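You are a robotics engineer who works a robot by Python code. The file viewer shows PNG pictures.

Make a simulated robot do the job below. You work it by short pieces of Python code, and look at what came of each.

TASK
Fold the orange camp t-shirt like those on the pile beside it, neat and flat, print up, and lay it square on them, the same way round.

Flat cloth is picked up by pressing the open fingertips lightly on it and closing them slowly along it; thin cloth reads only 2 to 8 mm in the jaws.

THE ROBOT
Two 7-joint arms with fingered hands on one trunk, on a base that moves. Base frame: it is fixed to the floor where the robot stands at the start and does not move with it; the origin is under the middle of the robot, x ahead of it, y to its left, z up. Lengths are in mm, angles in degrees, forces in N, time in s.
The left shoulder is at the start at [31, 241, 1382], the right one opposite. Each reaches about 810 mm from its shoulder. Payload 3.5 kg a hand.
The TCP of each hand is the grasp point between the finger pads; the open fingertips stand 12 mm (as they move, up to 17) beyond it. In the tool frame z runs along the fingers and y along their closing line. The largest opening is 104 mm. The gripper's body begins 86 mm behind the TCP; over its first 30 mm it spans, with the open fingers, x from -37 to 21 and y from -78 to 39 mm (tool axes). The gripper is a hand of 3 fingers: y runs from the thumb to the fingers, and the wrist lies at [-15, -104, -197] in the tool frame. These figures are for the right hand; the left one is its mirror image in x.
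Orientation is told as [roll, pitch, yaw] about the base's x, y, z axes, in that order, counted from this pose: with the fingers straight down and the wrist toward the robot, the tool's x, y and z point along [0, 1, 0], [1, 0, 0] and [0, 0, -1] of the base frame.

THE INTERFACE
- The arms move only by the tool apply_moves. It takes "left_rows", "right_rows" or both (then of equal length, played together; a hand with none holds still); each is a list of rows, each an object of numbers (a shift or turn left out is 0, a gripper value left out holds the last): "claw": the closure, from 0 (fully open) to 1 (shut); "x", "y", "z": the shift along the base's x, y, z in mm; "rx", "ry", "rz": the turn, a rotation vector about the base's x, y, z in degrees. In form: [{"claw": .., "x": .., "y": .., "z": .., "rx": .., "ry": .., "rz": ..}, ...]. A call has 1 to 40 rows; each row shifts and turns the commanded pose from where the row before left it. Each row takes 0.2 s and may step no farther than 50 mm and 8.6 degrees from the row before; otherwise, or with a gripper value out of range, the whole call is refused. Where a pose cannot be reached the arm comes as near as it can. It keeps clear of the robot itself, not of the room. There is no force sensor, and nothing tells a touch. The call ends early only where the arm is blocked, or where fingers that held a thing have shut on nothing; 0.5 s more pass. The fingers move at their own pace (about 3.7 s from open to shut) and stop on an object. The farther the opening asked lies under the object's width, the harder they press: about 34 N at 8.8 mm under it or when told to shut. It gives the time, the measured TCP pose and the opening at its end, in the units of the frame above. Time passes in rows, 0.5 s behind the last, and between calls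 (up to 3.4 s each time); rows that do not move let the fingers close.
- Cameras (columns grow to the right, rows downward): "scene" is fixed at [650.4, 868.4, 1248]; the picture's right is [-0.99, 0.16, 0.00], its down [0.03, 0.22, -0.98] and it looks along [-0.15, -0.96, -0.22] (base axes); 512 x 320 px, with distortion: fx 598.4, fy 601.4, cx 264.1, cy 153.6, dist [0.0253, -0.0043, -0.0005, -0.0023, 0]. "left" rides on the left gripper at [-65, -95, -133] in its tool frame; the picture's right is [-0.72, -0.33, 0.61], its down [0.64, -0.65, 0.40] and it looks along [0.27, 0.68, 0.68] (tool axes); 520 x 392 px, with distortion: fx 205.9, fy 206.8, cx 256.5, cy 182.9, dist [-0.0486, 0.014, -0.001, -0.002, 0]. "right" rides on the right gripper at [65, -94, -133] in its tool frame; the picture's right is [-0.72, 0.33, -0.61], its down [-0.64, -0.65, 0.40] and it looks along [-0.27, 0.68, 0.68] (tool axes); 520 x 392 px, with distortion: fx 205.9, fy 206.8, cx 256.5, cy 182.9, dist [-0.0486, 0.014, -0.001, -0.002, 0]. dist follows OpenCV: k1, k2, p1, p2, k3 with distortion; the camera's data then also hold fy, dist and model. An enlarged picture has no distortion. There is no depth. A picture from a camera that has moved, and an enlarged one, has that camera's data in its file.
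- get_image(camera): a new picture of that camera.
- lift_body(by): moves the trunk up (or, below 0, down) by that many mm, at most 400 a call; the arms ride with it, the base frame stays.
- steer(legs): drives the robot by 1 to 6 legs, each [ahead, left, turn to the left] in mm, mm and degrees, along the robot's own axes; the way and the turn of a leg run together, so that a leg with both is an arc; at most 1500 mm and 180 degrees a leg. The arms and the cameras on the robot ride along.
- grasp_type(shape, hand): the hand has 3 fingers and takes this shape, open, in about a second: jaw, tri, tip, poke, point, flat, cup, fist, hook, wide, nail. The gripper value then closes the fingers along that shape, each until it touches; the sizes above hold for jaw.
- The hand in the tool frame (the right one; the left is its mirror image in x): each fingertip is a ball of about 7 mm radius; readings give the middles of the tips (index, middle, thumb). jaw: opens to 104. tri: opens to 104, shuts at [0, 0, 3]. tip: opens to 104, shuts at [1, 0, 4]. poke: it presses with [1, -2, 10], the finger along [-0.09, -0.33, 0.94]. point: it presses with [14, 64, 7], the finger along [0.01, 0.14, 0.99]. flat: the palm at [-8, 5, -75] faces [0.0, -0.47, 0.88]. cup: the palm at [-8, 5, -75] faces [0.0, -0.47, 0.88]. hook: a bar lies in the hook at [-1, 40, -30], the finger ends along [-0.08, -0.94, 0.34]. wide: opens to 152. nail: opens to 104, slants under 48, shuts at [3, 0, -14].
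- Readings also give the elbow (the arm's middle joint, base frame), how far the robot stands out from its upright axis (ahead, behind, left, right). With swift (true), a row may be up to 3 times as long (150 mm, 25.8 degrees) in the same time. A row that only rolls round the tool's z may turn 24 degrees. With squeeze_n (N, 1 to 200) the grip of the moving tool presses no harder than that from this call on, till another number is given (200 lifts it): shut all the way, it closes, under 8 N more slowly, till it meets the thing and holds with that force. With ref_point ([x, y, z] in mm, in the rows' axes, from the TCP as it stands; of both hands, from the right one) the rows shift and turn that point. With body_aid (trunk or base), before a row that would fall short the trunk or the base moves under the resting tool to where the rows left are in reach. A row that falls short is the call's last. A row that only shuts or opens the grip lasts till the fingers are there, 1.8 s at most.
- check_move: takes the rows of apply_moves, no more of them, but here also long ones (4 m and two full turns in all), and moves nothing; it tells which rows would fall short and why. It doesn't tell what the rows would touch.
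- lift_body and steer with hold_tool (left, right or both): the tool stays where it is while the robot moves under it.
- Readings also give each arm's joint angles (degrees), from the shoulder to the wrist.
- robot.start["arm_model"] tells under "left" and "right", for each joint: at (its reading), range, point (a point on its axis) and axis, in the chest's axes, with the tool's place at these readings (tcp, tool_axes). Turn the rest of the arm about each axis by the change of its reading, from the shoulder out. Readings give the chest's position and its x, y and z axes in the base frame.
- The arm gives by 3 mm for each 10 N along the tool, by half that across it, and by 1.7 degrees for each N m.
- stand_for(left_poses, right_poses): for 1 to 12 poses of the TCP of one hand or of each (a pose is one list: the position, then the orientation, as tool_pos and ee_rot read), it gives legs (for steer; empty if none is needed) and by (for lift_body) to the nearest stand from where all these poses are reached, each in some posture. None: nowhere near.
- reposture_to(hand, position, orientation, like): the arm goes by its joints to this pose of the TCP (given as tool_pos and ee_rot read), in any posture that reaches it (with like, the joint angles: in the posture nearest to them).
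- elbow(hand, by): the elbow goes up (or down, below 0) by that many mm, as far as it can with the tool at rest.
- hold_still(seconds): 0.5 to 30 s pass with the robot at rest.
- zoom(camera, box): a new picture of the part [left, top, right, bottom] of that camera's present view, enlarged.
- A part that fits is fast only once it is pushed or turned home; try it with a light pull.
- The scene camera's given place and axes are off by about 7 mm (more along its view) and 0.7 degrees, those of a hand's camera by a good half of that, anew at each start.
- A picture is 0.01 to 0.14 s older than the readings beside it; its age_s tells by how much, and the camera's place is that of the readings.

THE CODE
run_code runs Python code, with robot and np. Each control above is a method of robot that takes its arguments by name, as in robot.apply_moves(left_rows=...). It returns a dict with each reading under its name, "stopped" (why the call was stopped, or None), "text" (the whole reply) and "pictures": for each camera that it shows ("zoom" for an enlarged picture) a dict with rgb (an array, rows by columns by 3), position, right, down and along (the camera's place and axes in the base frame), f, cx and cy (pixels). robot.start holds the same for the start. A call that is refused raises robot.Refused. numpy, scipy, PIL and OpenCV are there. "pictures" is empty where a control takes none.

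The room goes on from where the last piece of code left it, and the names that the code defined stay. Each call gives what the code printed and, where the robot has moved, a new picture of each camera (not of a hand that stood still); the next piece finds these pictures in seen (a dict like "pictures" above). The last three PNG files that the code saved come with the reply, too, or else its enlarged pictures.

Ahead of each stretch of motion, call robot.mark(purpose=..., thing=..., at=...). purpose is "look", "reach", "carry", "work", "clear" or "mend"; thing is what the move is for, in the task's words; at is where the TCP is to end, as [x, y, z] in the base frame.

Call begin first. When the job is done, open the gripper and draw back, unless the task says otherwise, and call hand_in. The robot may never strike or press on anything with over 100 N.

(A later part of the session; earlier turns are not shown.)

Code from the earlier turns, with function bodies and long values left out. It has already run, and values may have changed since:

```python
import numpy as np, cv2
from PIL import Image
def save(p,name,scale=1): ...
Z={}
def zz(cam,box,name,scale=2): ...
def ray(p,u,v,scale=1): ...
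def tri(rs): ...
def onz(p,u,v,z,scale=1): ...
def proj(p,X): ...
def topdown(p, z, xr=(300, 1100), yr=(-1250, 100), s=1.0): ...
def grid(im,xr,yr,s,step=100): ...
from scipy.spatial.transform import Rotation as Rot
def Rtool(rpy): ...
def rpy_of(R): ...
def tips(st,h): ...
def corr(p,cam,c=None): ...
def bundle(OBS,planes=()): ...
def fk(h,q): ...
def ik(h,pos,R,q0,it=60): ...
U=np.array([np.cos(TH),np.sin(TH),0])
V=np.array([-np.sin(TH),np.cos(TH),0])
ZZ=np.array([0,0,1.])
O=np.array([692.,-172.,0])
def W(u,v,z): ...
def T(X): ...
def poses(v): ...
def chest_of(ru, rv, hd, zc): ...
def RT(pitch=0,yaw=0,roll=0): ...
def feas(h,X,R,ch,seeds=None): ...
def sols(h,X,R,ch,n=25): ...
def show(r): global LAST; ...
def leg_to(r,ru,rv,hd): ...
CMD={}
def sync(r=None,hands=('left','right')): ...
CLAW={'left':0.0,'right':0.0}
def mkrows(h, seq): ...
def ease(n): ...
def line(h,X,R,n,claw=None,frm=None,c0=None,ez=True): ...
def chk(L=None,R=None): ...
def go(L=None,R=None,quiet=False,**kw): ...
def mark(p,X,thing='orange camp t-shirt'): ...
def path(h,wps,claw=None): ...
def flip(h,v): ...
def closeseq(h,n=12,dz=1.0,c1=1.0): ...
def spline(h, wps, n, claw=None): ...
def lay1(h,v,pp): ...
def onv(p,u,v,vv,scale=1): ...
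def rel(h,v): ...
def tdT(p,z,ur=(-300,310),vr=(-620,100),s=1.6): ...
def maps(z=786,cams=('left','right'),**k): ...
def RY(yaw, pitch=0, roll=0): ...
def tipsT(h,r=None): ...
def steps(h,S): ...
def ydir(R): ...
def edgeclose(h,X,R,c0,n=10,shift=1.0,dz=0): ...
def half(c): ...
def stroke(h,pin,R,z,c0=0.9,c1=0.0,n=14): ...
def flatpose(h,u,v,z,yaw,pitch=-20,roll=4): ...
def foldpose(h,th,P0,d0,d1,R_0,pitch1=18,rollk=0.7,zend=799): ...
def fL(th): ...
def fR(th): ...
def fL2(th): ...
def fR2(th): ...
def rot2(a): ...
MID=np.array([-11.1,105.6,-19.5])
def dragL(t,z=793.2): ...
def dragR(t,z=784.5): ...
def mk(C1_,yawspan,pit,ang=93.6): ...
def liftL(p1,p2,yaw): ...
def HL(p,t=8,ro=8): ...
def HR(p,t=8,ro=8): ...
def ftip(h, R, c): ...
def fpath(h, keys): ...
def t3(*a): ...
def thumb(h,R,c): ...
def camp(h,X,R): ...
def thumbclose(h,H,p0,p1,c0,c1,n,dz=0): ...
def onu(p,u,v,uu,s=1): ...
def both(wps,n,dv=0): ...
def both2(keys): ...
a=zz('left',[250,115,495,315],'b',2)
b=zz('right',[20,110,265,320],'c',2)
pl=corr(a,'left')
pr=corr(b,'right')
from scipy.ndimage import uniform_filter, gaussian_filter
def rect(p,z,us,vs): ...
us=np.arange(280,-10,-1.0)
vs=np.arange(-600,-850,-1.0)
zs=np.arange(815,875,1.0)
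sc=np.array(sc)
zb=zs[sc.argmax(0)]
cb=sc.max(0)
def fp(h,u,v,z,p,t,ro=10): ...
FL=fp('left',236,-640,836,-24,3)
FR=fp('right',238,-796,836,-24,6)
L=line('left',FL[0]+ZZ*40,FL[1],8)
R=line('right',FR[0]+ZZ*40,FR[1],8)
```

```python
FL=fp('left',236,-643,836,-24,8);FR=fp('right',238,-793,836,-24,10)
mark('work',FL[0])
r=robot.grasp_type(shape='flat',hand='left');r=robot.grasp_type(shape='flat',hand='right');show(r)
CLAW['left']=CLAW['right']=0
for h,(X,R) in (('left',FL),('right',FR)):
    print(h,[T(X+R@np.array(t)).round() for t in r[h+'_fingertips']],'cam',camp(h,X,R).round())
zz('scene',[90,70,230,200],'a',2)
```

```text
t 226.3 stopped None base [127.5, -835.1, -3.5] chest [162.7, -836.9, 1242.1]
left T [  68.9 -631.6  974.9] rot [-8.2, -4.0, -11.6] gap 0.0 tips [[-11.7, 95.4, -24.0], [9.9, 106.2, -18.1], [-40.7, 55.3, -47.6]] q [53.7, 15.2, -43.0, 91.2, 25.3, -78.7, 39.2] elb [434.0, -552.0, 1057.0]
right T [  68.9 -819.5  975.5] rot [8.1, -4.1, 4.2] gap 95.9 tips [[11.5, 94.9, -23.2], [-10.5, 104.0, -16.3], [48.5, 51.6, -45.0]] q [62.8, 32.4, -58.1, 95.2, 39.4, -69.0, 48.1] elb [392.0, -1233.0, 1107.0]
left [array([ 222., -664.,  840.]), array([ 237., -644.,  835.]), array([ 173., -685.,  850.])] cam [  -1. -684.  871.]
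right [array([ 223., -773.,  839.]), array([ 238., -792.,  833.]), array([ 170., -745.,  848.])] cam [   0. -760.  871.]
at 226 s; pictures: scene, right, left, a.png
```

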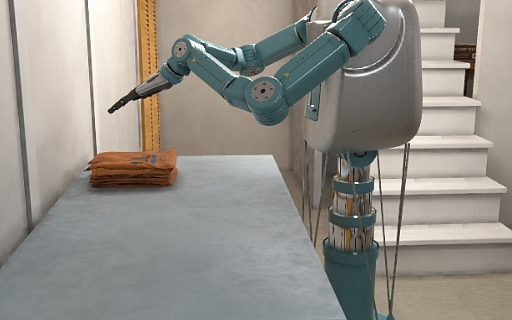

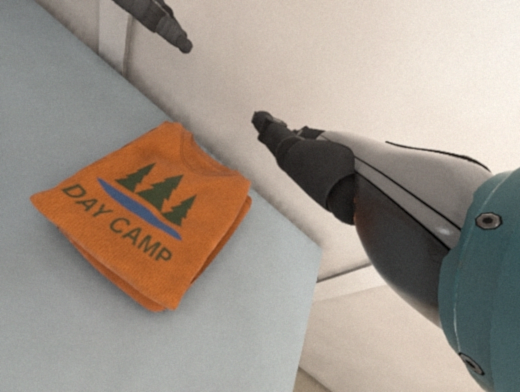

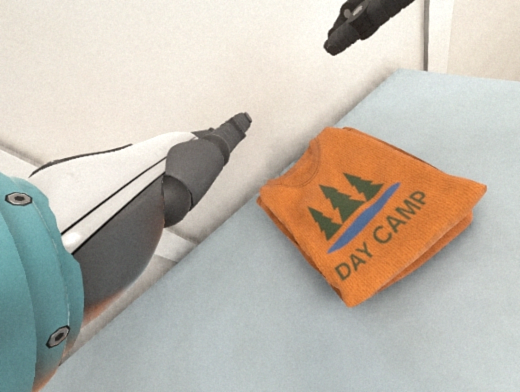

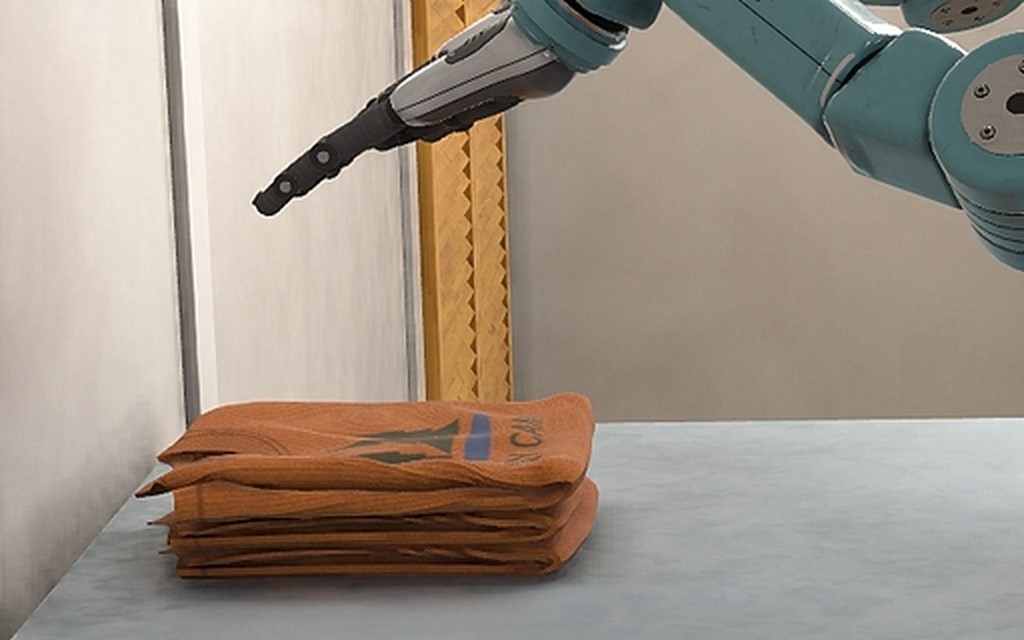

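```python
L=spline('left',[(FL[0]+ZZ*40-U*2,FL[1]),(FL[0]+ZZ*18,FL[1]),(FL[0]+ZZ*2,FL[1])],13);R=spline('right',[(FR[0]+ZZ*40-U*2,FR[1]),(FR[0]+ZZ*18,FR[1]),(FR[0]+ZZ*2,FR[1])],13)
m=np.array([11.1,105.6,-19.5])
print([T(s[0]+s[1]@m).round().tolist() for s in L]);c=chk(L,R)
if 'every row' in c['text']:
    r=go(L,R);print(tipsT('left'),tipsT('right'))
    zz('scene',[80,125,200,200],'a',2)
```

```text
[[181.0, -634.0, 997.0], [188.0, -635.0, 991.0], [196.0, -637.0, 984.0], [203.0, -638.0, 974.0], [210.0, -640.0, 962.0], [217.0, -641.0, 947.0], [222.0, -642.0, 931.0], [227.0, -642.0, 914.0], [231.0, -643.0, 897.0], [233.0, -643.0, 880.0], [236.0, -643.0, 863.0], [236.0, -643.0, 849.0], [236.0, -643.0, 838.0]]
every row is in reach
left fingertips at the last pose, as now bent (base frame): [[871.0, -849.0, 842.0], [886.0, -830.0, 838.0], [820.0, -867.0, 852.0]]
right fingertips at the last pose, as now bent (base frame): [[864.0, -957.0, 841.0], [877.0, -977.0, 835.0], [813.0, -927.0, 850.0]]
t 229.5 stopped None base [127.5, -835.1, -3.5] chest [162.6, -836.9, 1242.1]
left T [ 144.5 -652.2  780.1] rot [-10.9, -23.5, -6.8] gap 0.0 tips [[-11.7, 95.4, -24.0], [9.9, 106.2, -18.1], [-40.1, 56.6, -46.8]] q [44.9, -1.6, -41.7, 39.2, -21.4, -17.5, 63.4] elb [402.0, -638.0, 1020.0]
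right T [ 146.  -785.9  780.1] rot [10.7, -23.3, 1.4] gap 0.0 tips [[10.0, 96.2, -23.3], [-10.6, 106.3, -19.6], [39.9, 57.1, -46.8]] q [46.5, 8.8, -53.0, 45.2, -8.9, -16.5, 64.3] elb [376.0, -1114.0, 1023.0]
left err [-0.9  0.8 -0.1]
right err [-1.1  0.2 -0.1]
[[ 221.2 -663.4  841.8]
 [ 236.1 -644.   837. ]
 [ 173.4 -684.4  851.8]] [[ 223.8 -773.5  840.9]
 [ 237.7 -791.8  838. ]
 [ 174.5 -752.7  851.7]]
at 230 s; pictures: scene, right, left, a.png
```

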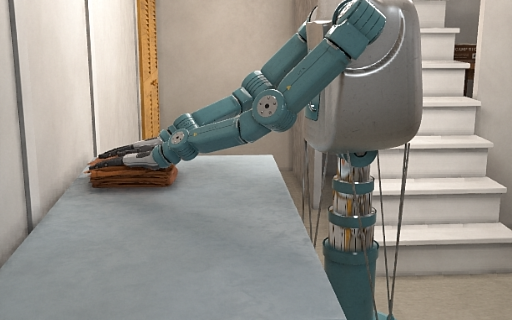

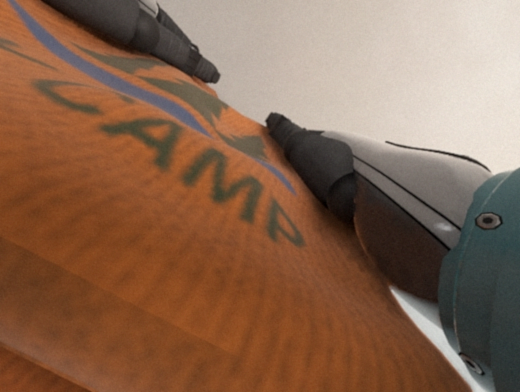

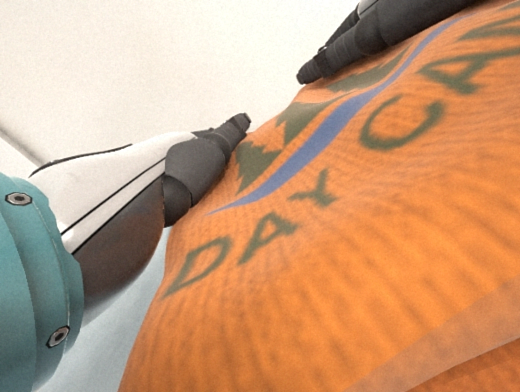

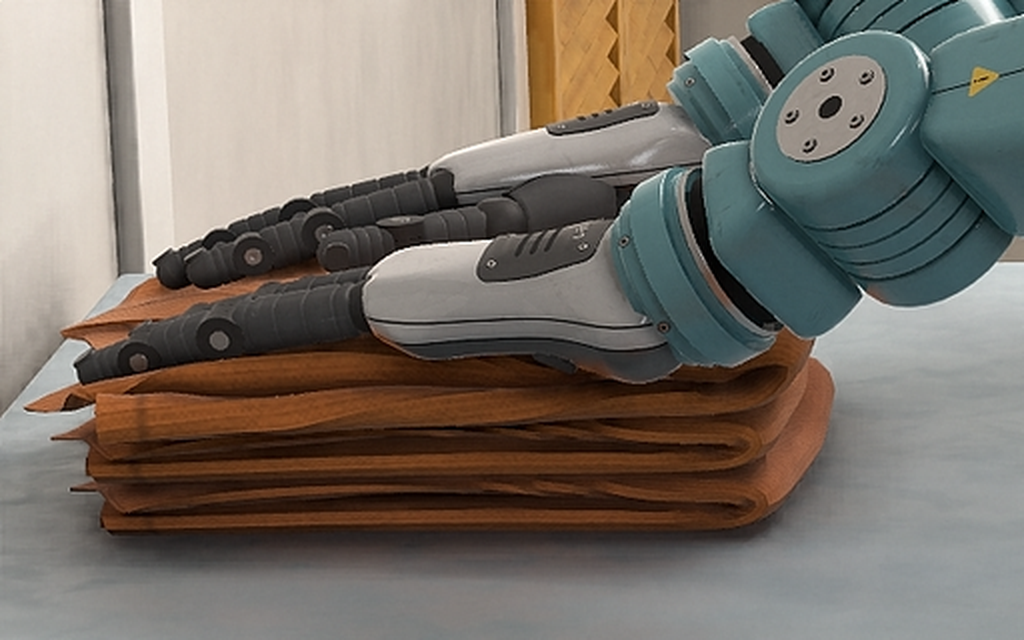

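```python
L=line('left',CMD['left'][0]-ZZ*6,FL[1],2);R=line('right',CMD['right'][0]-ZZ*6,FR[1],2)
r=go(L,R);print(tipsT('left'),tipsT('right'))
zz('scene',[80,125,200,200],'a',2)
```

```text
t 230.5 stopped None base [127.5, -835.1, -3.5] chest [162.3, -836.9, 1242.4]
left T [ 144.1 -652.5  774.8] rot [-10.7, -23.6, -6.8] gap 0.0 tips [[-11.7, 95.4, -24.0], [11.2, 106.6, -20.7], [-40.1, 56.6, -46.8]] q [45.9, -1.8, -44.2, 36.4, -25.2, -16.3, 69.6] elb [405.0, -640.0, 1024.0]
right T [ 146.3 -785.2  775.3] rot [10.8, -23.4, 1.4] gap 0.0 tips [[10.9, 96.4, -23.9], [-11.6, 106.4, -20.1], [39.9, 57.1, -46.8]] q [46.3, 7.5, -51.7, 42.7, -11.0, -14.8, 64.8] elb [377.0, -1108.0, 1023.0]
left err [-1.3  0.6  0.6]
right err [-0.8  1.   1.1]
[[ 220.7 -663.7  836.6]
 [ 235.1 -642.5  834.2]
 [ 172.9 -684.8  846.4]] [[ 223.7 -772.   837. ]
 [ 237.9 -792.2  833.7]
 [ 174.6 -752.1  847. ]]
at 231 s; pictures: scene, right, left, a.png
```

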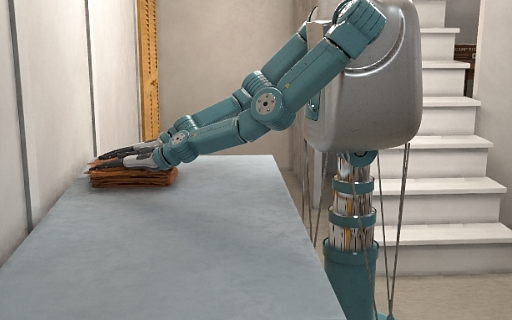

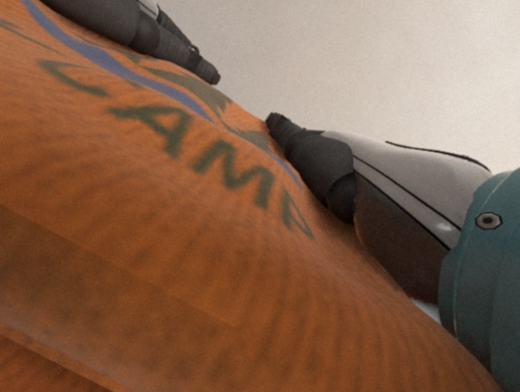

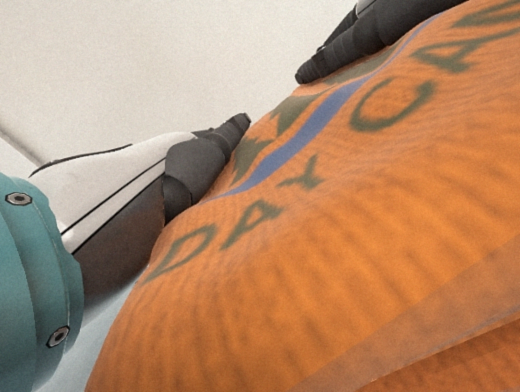

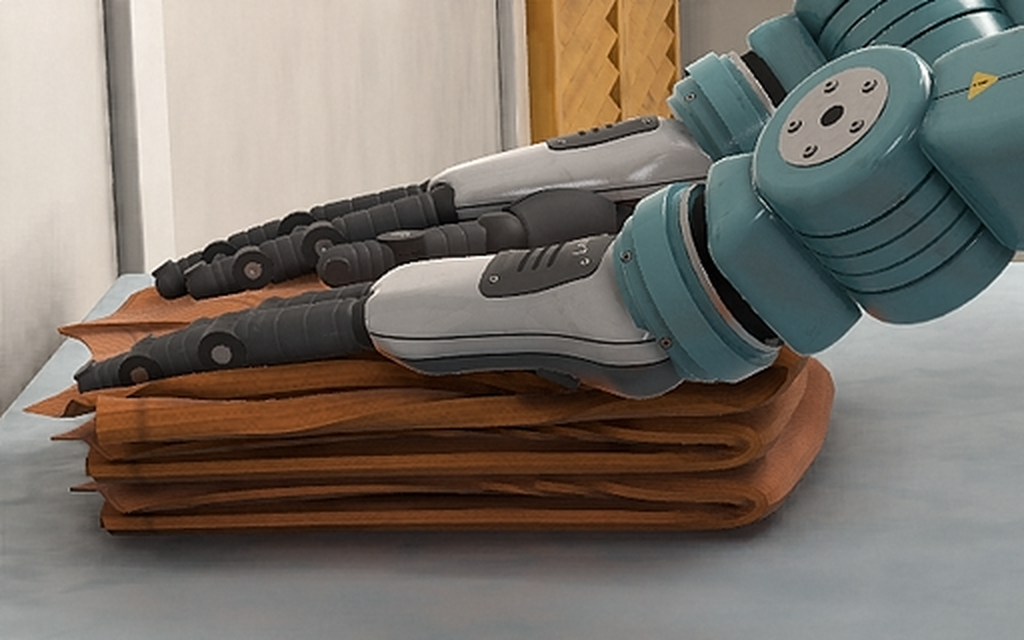

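```python
NL=fp('left',88,-655,838,-25,8,8);NR=fp('right',92,-800,838,-25,8,8)
for h,(X,R) in (('left',NL),('right',NR)):
    s=-1 if h=='left' else 1
    print(h,'palm',T(X+R@np.array([-8*s,5,-75])).round(),'cam',camp(h,X,R).round(),'wrist',T(X+R@np.array([-15*s,-104,-197])).round())
L=spline('left',[(FL[0]+ZZ*26,FL[1]),(FL[0]+ZZ*46-U*25,FL[1]),(NL[0]+ZZ*46+U*20,NL[1]),(NL[0]+ZZ*34,NL[1])],11)
R=spline('right',[(FR[0]+ZZ*26,FR[1]),(FR[0]+ZZ*46-U*25,FR[1]),(NR[0]+ZZ*46+U*20,NR[1]),(NR[0]+ZZ*34,NR[1])],11)
c=chk(L+[(NL[0],NL[1],None)],R+[(NR[0],NR[1],None)])
mark('work',NL[0])
if 'every row' in c['text']:
    r=go(L,R);print(tipsT('left'),tipsT('right'))
    zz('scene',[80,135,190,200],'a',2)
```

```text
left palm [ -26. -642.  846.] cam [-149. -697.  867.] wrist [-173. -606.  909.]
right palm [ -22. -813.  846.] cam [-145. -758.  867.] wrist [-169. -849.  909.]
every row is in reach
left fingertips at the last pose, as now bent (base frame): [[722.0, -851.0, 841.0], [738.0, -831.0, 839.0], [672.0, -870.0, 849.0]]
right fingertips at the last pose, as now bent (base frame): [[720.0, -955.0, 843.0], [732.0, -976.0, 839.0], [672.0, -929.0, 850.0]]
t 233.3 stopped None base [127.5, -835.1, -3.5] chest [162.7, -836.8, 1242.2]
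left T [  -2.2 -662.   811.7] rot [-9.0, -24.7, -7.4] gap 0.0 tips [[-11.7, 95.4, -24.0], [11.0, 106.1, -18.0], [-40.1, 56.6, -46.8]] q [22.1, 14.7, -50.6, 92.6, -25.8, -46.5, 65.8] elb [302.0, -549.0, 960.0]
right T [   1.3 -791.8  812. ] rot [8.9, -24.6, 0.3] gap 95.9 tips [[12.4, 95.3, -25.4], [-10.3, 106.1, -18.6], [39.9, 57.1, -46.8]] q [24.3, 26.8, -53.1, 97.2, -20.7, -44.3, 71.1] elb [266.0, -1200.0, 981.0]
left err [-0.9  0.9 -0.2]
right err [-1.4  0.3  0.1]
[[  73.2 -674.7  874.8]
 [  88.2 -654.2  870.6]
 [  25.2 -696.1  883. ]] [[  75.9 -778.2  876.2]
 [  91.5 -798.5  871.4]
 [  29.1 -757.6  883.4]]
at 233 s; pictures: scene, right, left, a.png
```

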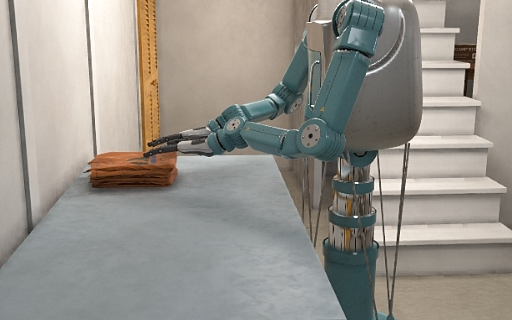

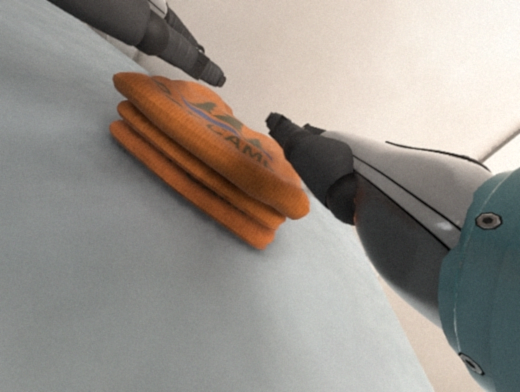

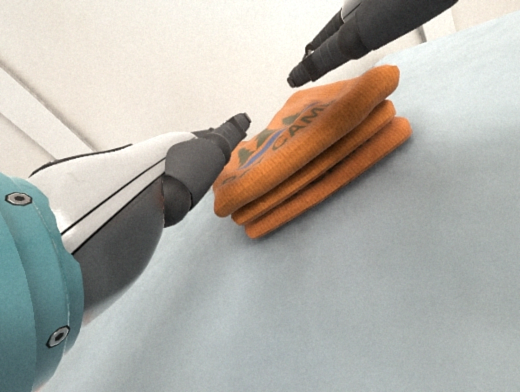

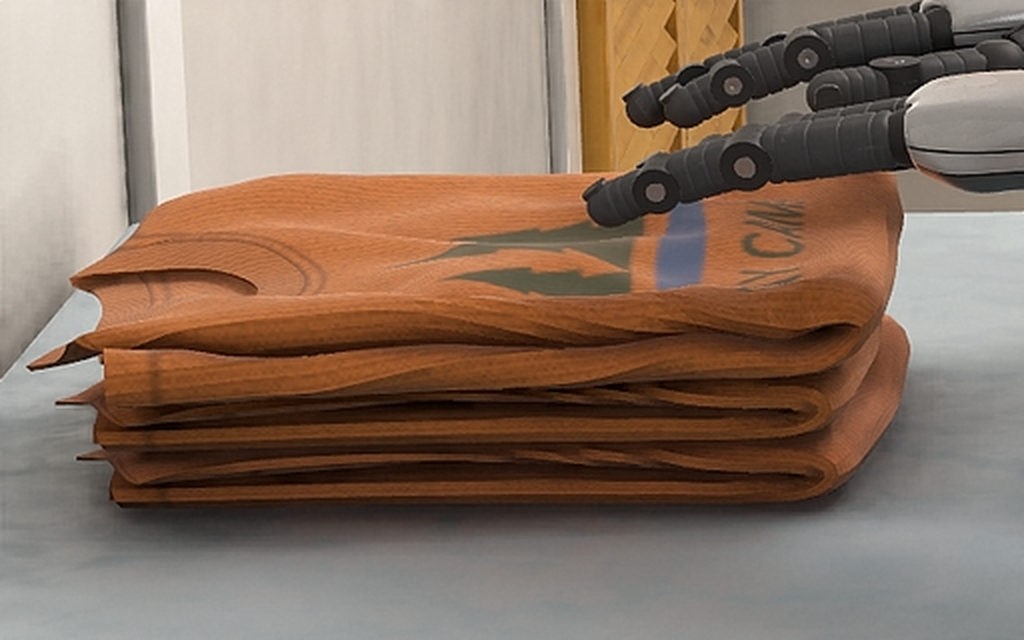

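```python
L=line('left',NL[0]-ZZ*5,NL[1],6);R=line('right',NR[0]-ZZ*5,NR[1],6)
r=go(L,R);print(tipsT('left'),tipsT('right'))
zz('scene',[80,135,190,200],'a',2)
```

```text
t 234.9 stopped None base [127.5, -835.1, -3.5] chest [162.4, -836.8, 1242.3]
left T [  -2.1 -662.7  773.8] rot [-9.0, -25.0, -7.4] gap 0.0 tips [[-12.4, 96.5, -24.5], [11.4, 107.1, -20.6], [-40.1, 56.6, -46.8]] q [20.3, 12.0, -49.3, 84.1, -32.6, -39.4, 70.6] elb [293.0, -562.0, 955.0]
right T [   1.7 -791.4  774.4] rot [8.9, -24.9, 0.4] gap 95.9 tips [[12.4, 95.3, -25.4], [-9.9, 106.7, -21.3], [39.9, 57.1, -46.8]] q [21.9, 23.3, -51.7, 88.8, -27.4, -37.6, 74.8] elb [258.0, -1183.0, 971.0]
left err [-0.8  0.2  0.9]
right err [-1.   0.6  1.5]
[[  73.6 -676.   838.3]
 [  87.8 -654.   835.9]
 [  24.8 -696.8  845.3]] [[  76.  -777.8  839. ]
 [  91.  -798.2  837. ]
 [  29.  -757.2  846. ]]
at 235 s; pictures: scene, right, left, a.png
```

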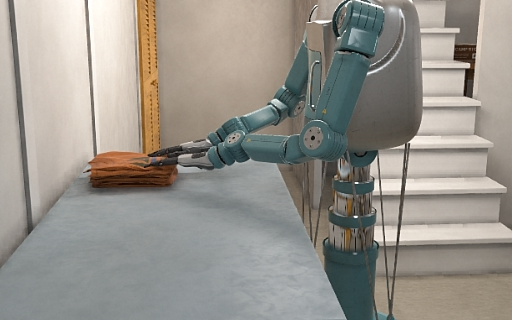

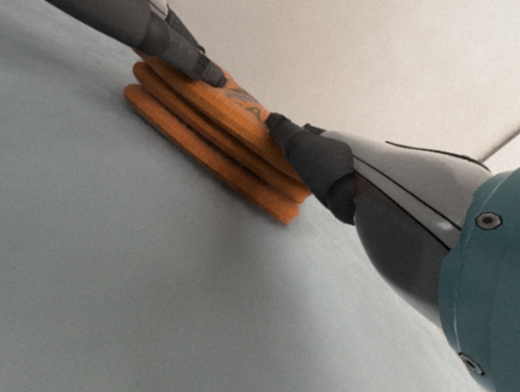

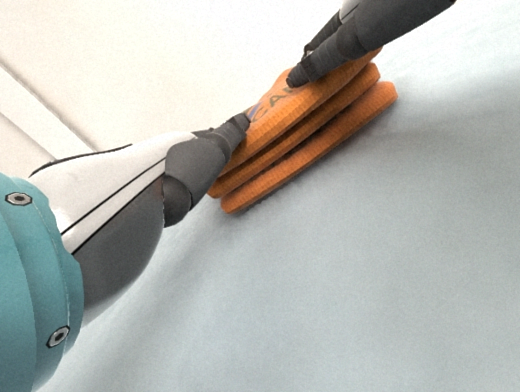

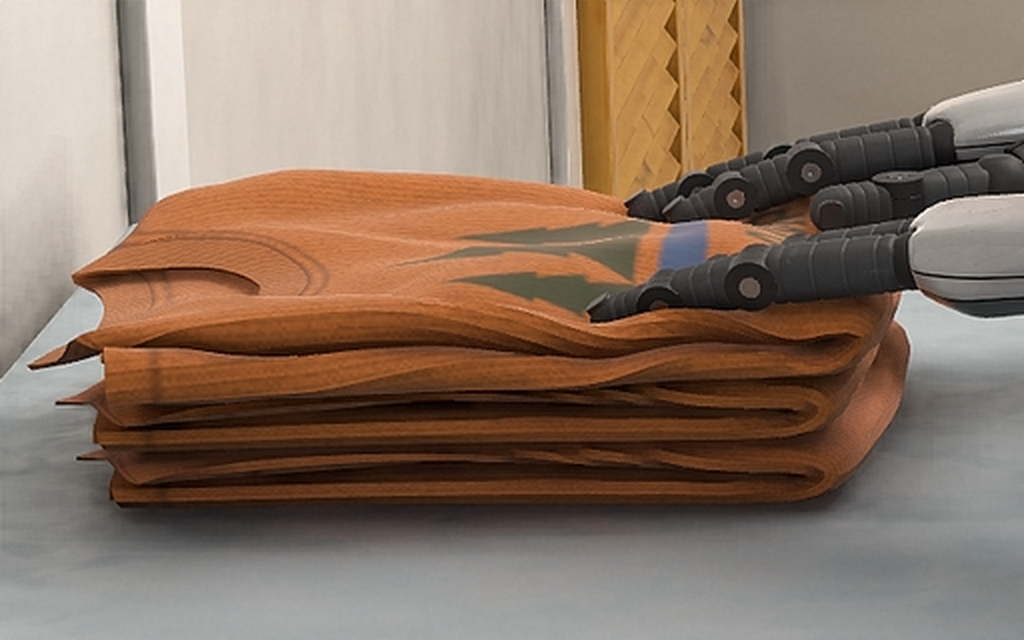

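```python
XL0,XR0=CMD['left'][0],CMD['right'][0]
L=spline('left',[(XL0+ZZ*45,NL[1]),(W(-25,-640,905),HL(-14)),(W(-45,-615,985),HL(-2))],12);R=spline('right',[(XR0+ZZ*45,NR[1]),(W(-25,-812,905),HR(-14)),(W(-45,-837,985),HR(-2))],12)
print(steps('left',L));c=chk(L,R)
mark('clear',L[-1][0])
if 'every row' in c['text']:
    r=go(L,R)
    zz('scene',[80,135,190,200],'a',2)
```

```text
(np.float64(23.35496827583943), np.float64(3.6915015669693023))
every row is in reach
left fingertips at the last pose, as now bent (base frame): [[698.0, -810.0, 1014.0], [713.0, -790.0, 1008.0], [654.0, -827.0, 1039.0]]
right fingertips at the last pose, as now bent (base frame): [[686.0, -988.0, 1015.0], [699.0, -1009.0, 1008.0], [645.0, -967.0, 1039.0]]
t 237.8 stopped None base [127.5, -835.1, -3.5] chest [162.6, -836.9, 1242.4]
left T [ -46.3 -614.6  985.2] rot [-8.2, -2.2, -11.7] gap 95.9 tips [[-11.3, 95.6, -25.6], [10.8, 105.8, -19.8], [-40.1, 56.6, -46.8]] q [42.4, 22.7, -41.1, 120.8, 24.0, -94.7, 47.3] elb [390.0, -511.0, 1024.0]
right T [ -46.8 -836.7  985.2] rot [8.1, -2.3, 4.4] gap 0.0 tips [[12.5, 95.7, -24.7], [-11.2, 105.7, -18.9], [39.9, 57.1, -46.8]] q [47.3, 40.4, -46.3, 124.2, 35.6, -84.7, 54.0] elb [333.0, -1268.0, 1072.0]
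left err [-1.3  0.4  0.2]
right err [-1.8  0.3  0.2]
at 238 s; pictures: scene, right, left, a.png
```

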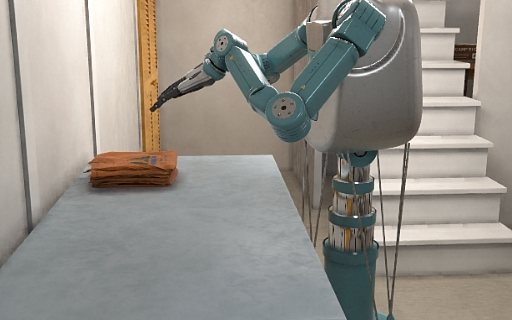

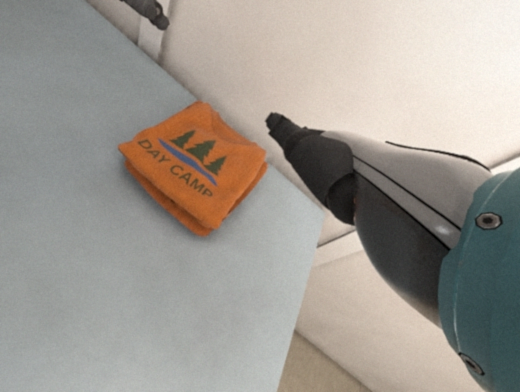

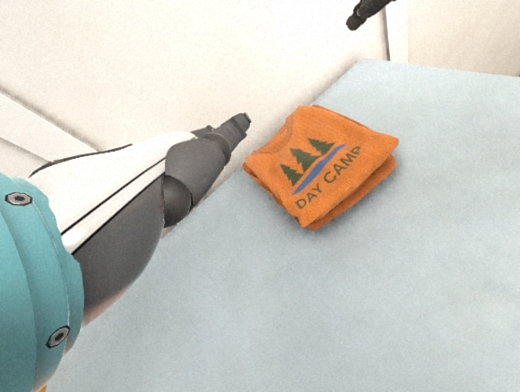

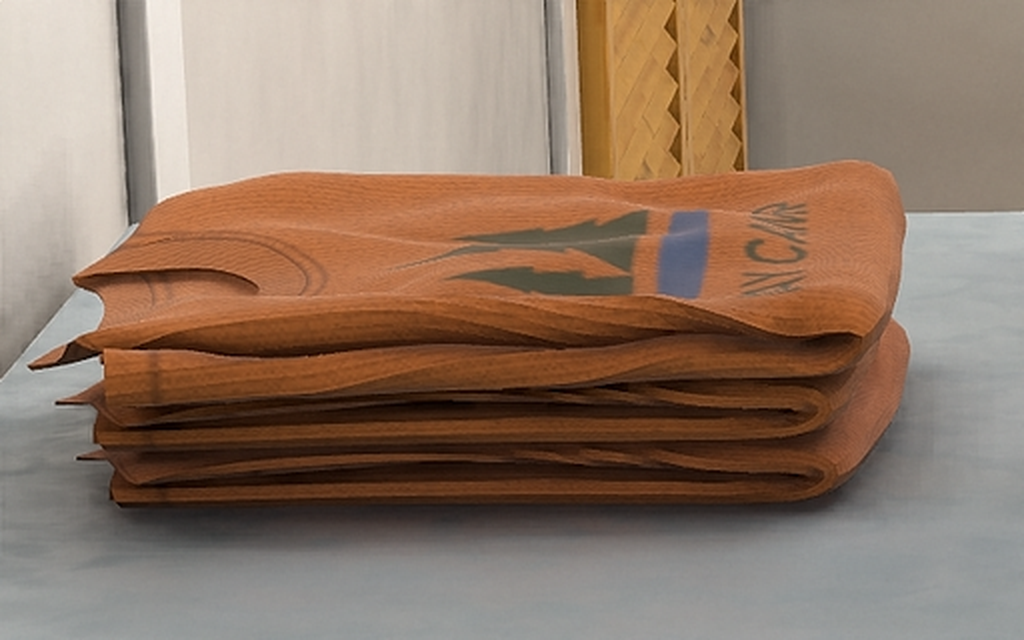

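```python
a=zz('left',[232,92,412,242],'b',2);b=zz('right',[105,92,285,245],'c',2)
pl=corr(a,'left');pr=corr(b,'right');ps=corr(Z['a'],'scene')
Image.fromarray(np.hstack([tdT(pl,841,ur=(-20,300),vr=(-860,-590),s=2.2),tdT(pr,841,ur=(-20,300),vr=(-860,-590),s=2.2)])).save('m.png')
print('near edge top',[onv(ps,x,y,-632,2).round().tolist() for x,y in [(150,322),(300,298),(500,295),(660,297),(830,290)]])
print('far edge top',[onv(ps,x,y,-812,2).round().tolist() for x,y in [(200,190),(300,173),(500,176),(640,180),(850,161)]])
print('pile top near edge',[onv(ps,x,y,-628,2).round().tolist() for x,y in [(150,407),(300,398),(500,392),(660,383),(800,378)]])
```

```text
near edge top [[223.0, -632.0, 842.0], [178.0, -632.0, 849.0], [120.0, -632.0, 849.0], [72.0, -632.0, 848.0], [22.0, -632.0, 849.0]]
far edge top [[240.0, -812.0, 842.0], [207.0, -812.0, 848.0], [142.0, -812.0, 846.0], [97.0, -812.0, 844.0], [28.0, -812.0, 849.0]]
pile top near edge [[223.0, -628.0, 817.0], [179.0, -628.0, 819.0], [120.0, -628.0, 820.0], [73.0, -628.0, 822.0], [31.0, -628.0, 823.0]]
at 238 s; pictures: b.png, c.png, m.png
```

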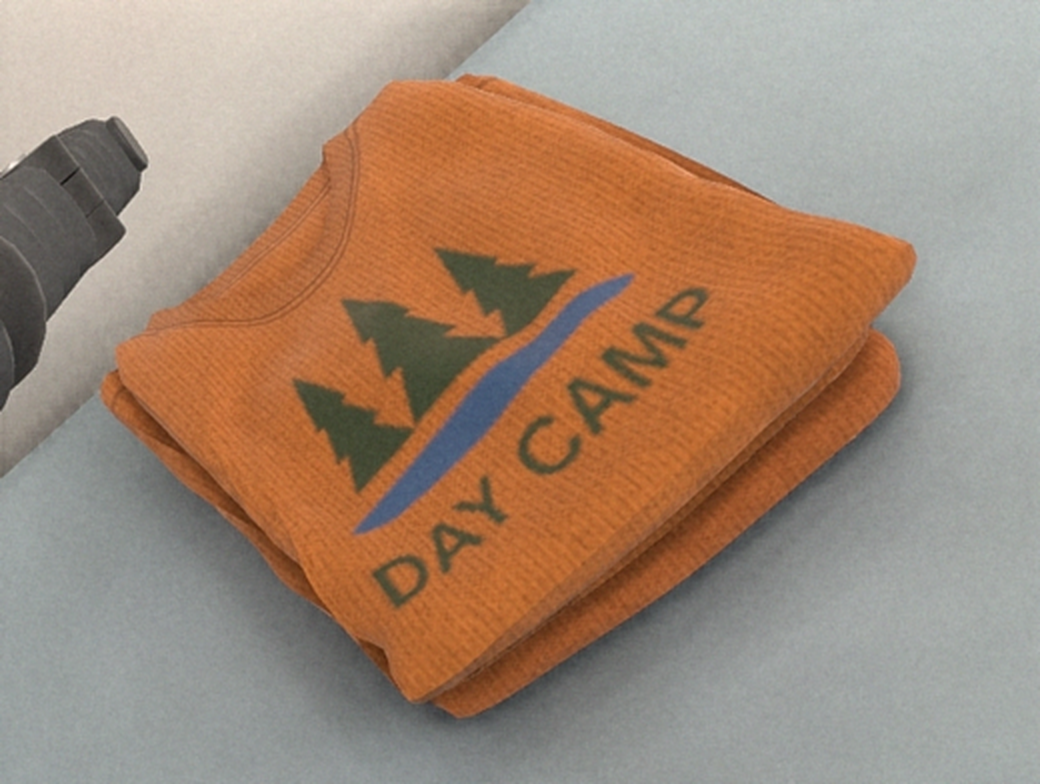

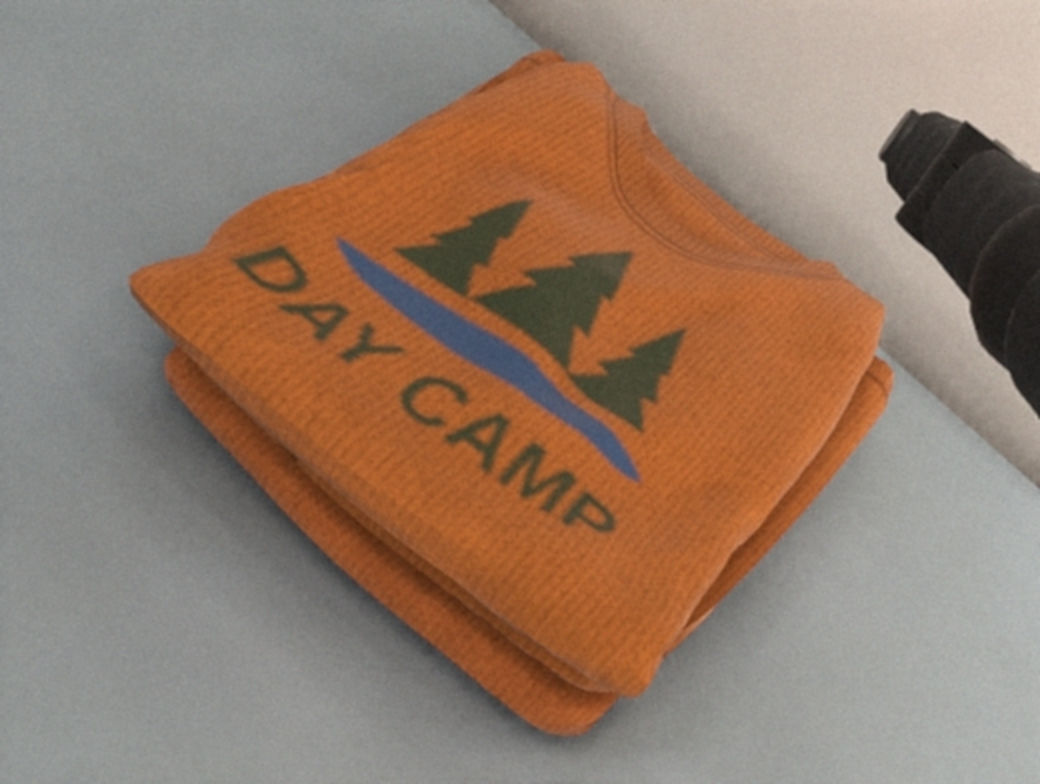

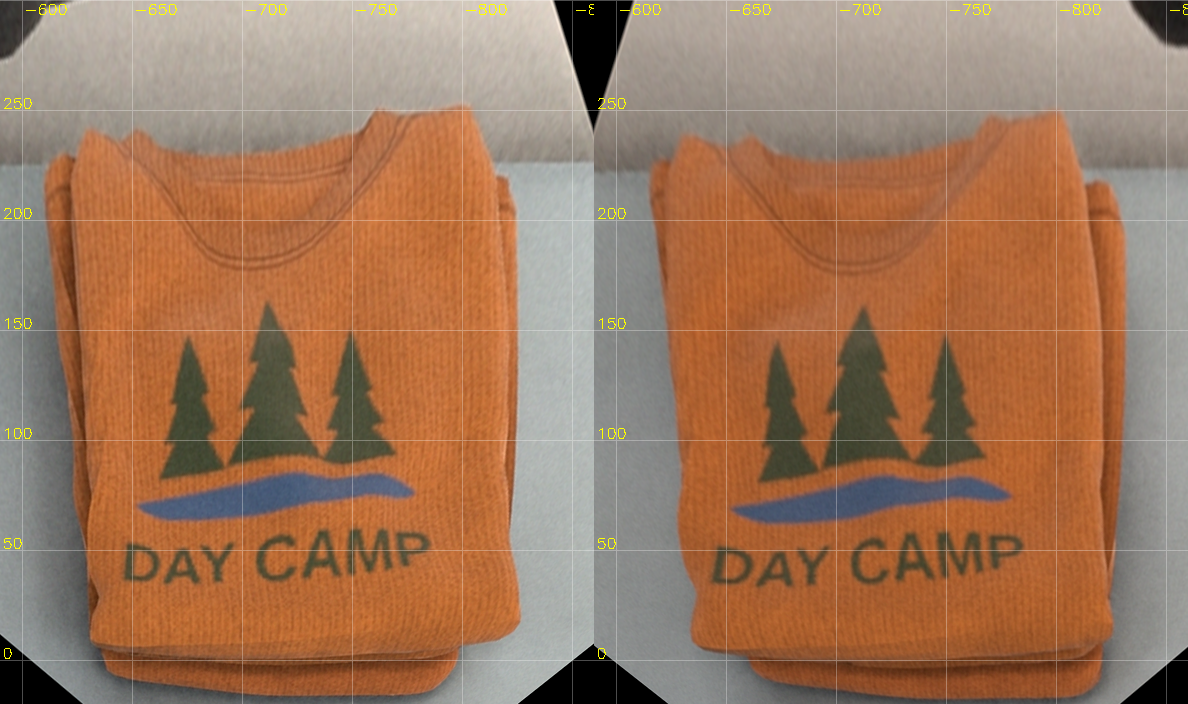

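Request:
hand_in()

```text
Handed in.
```

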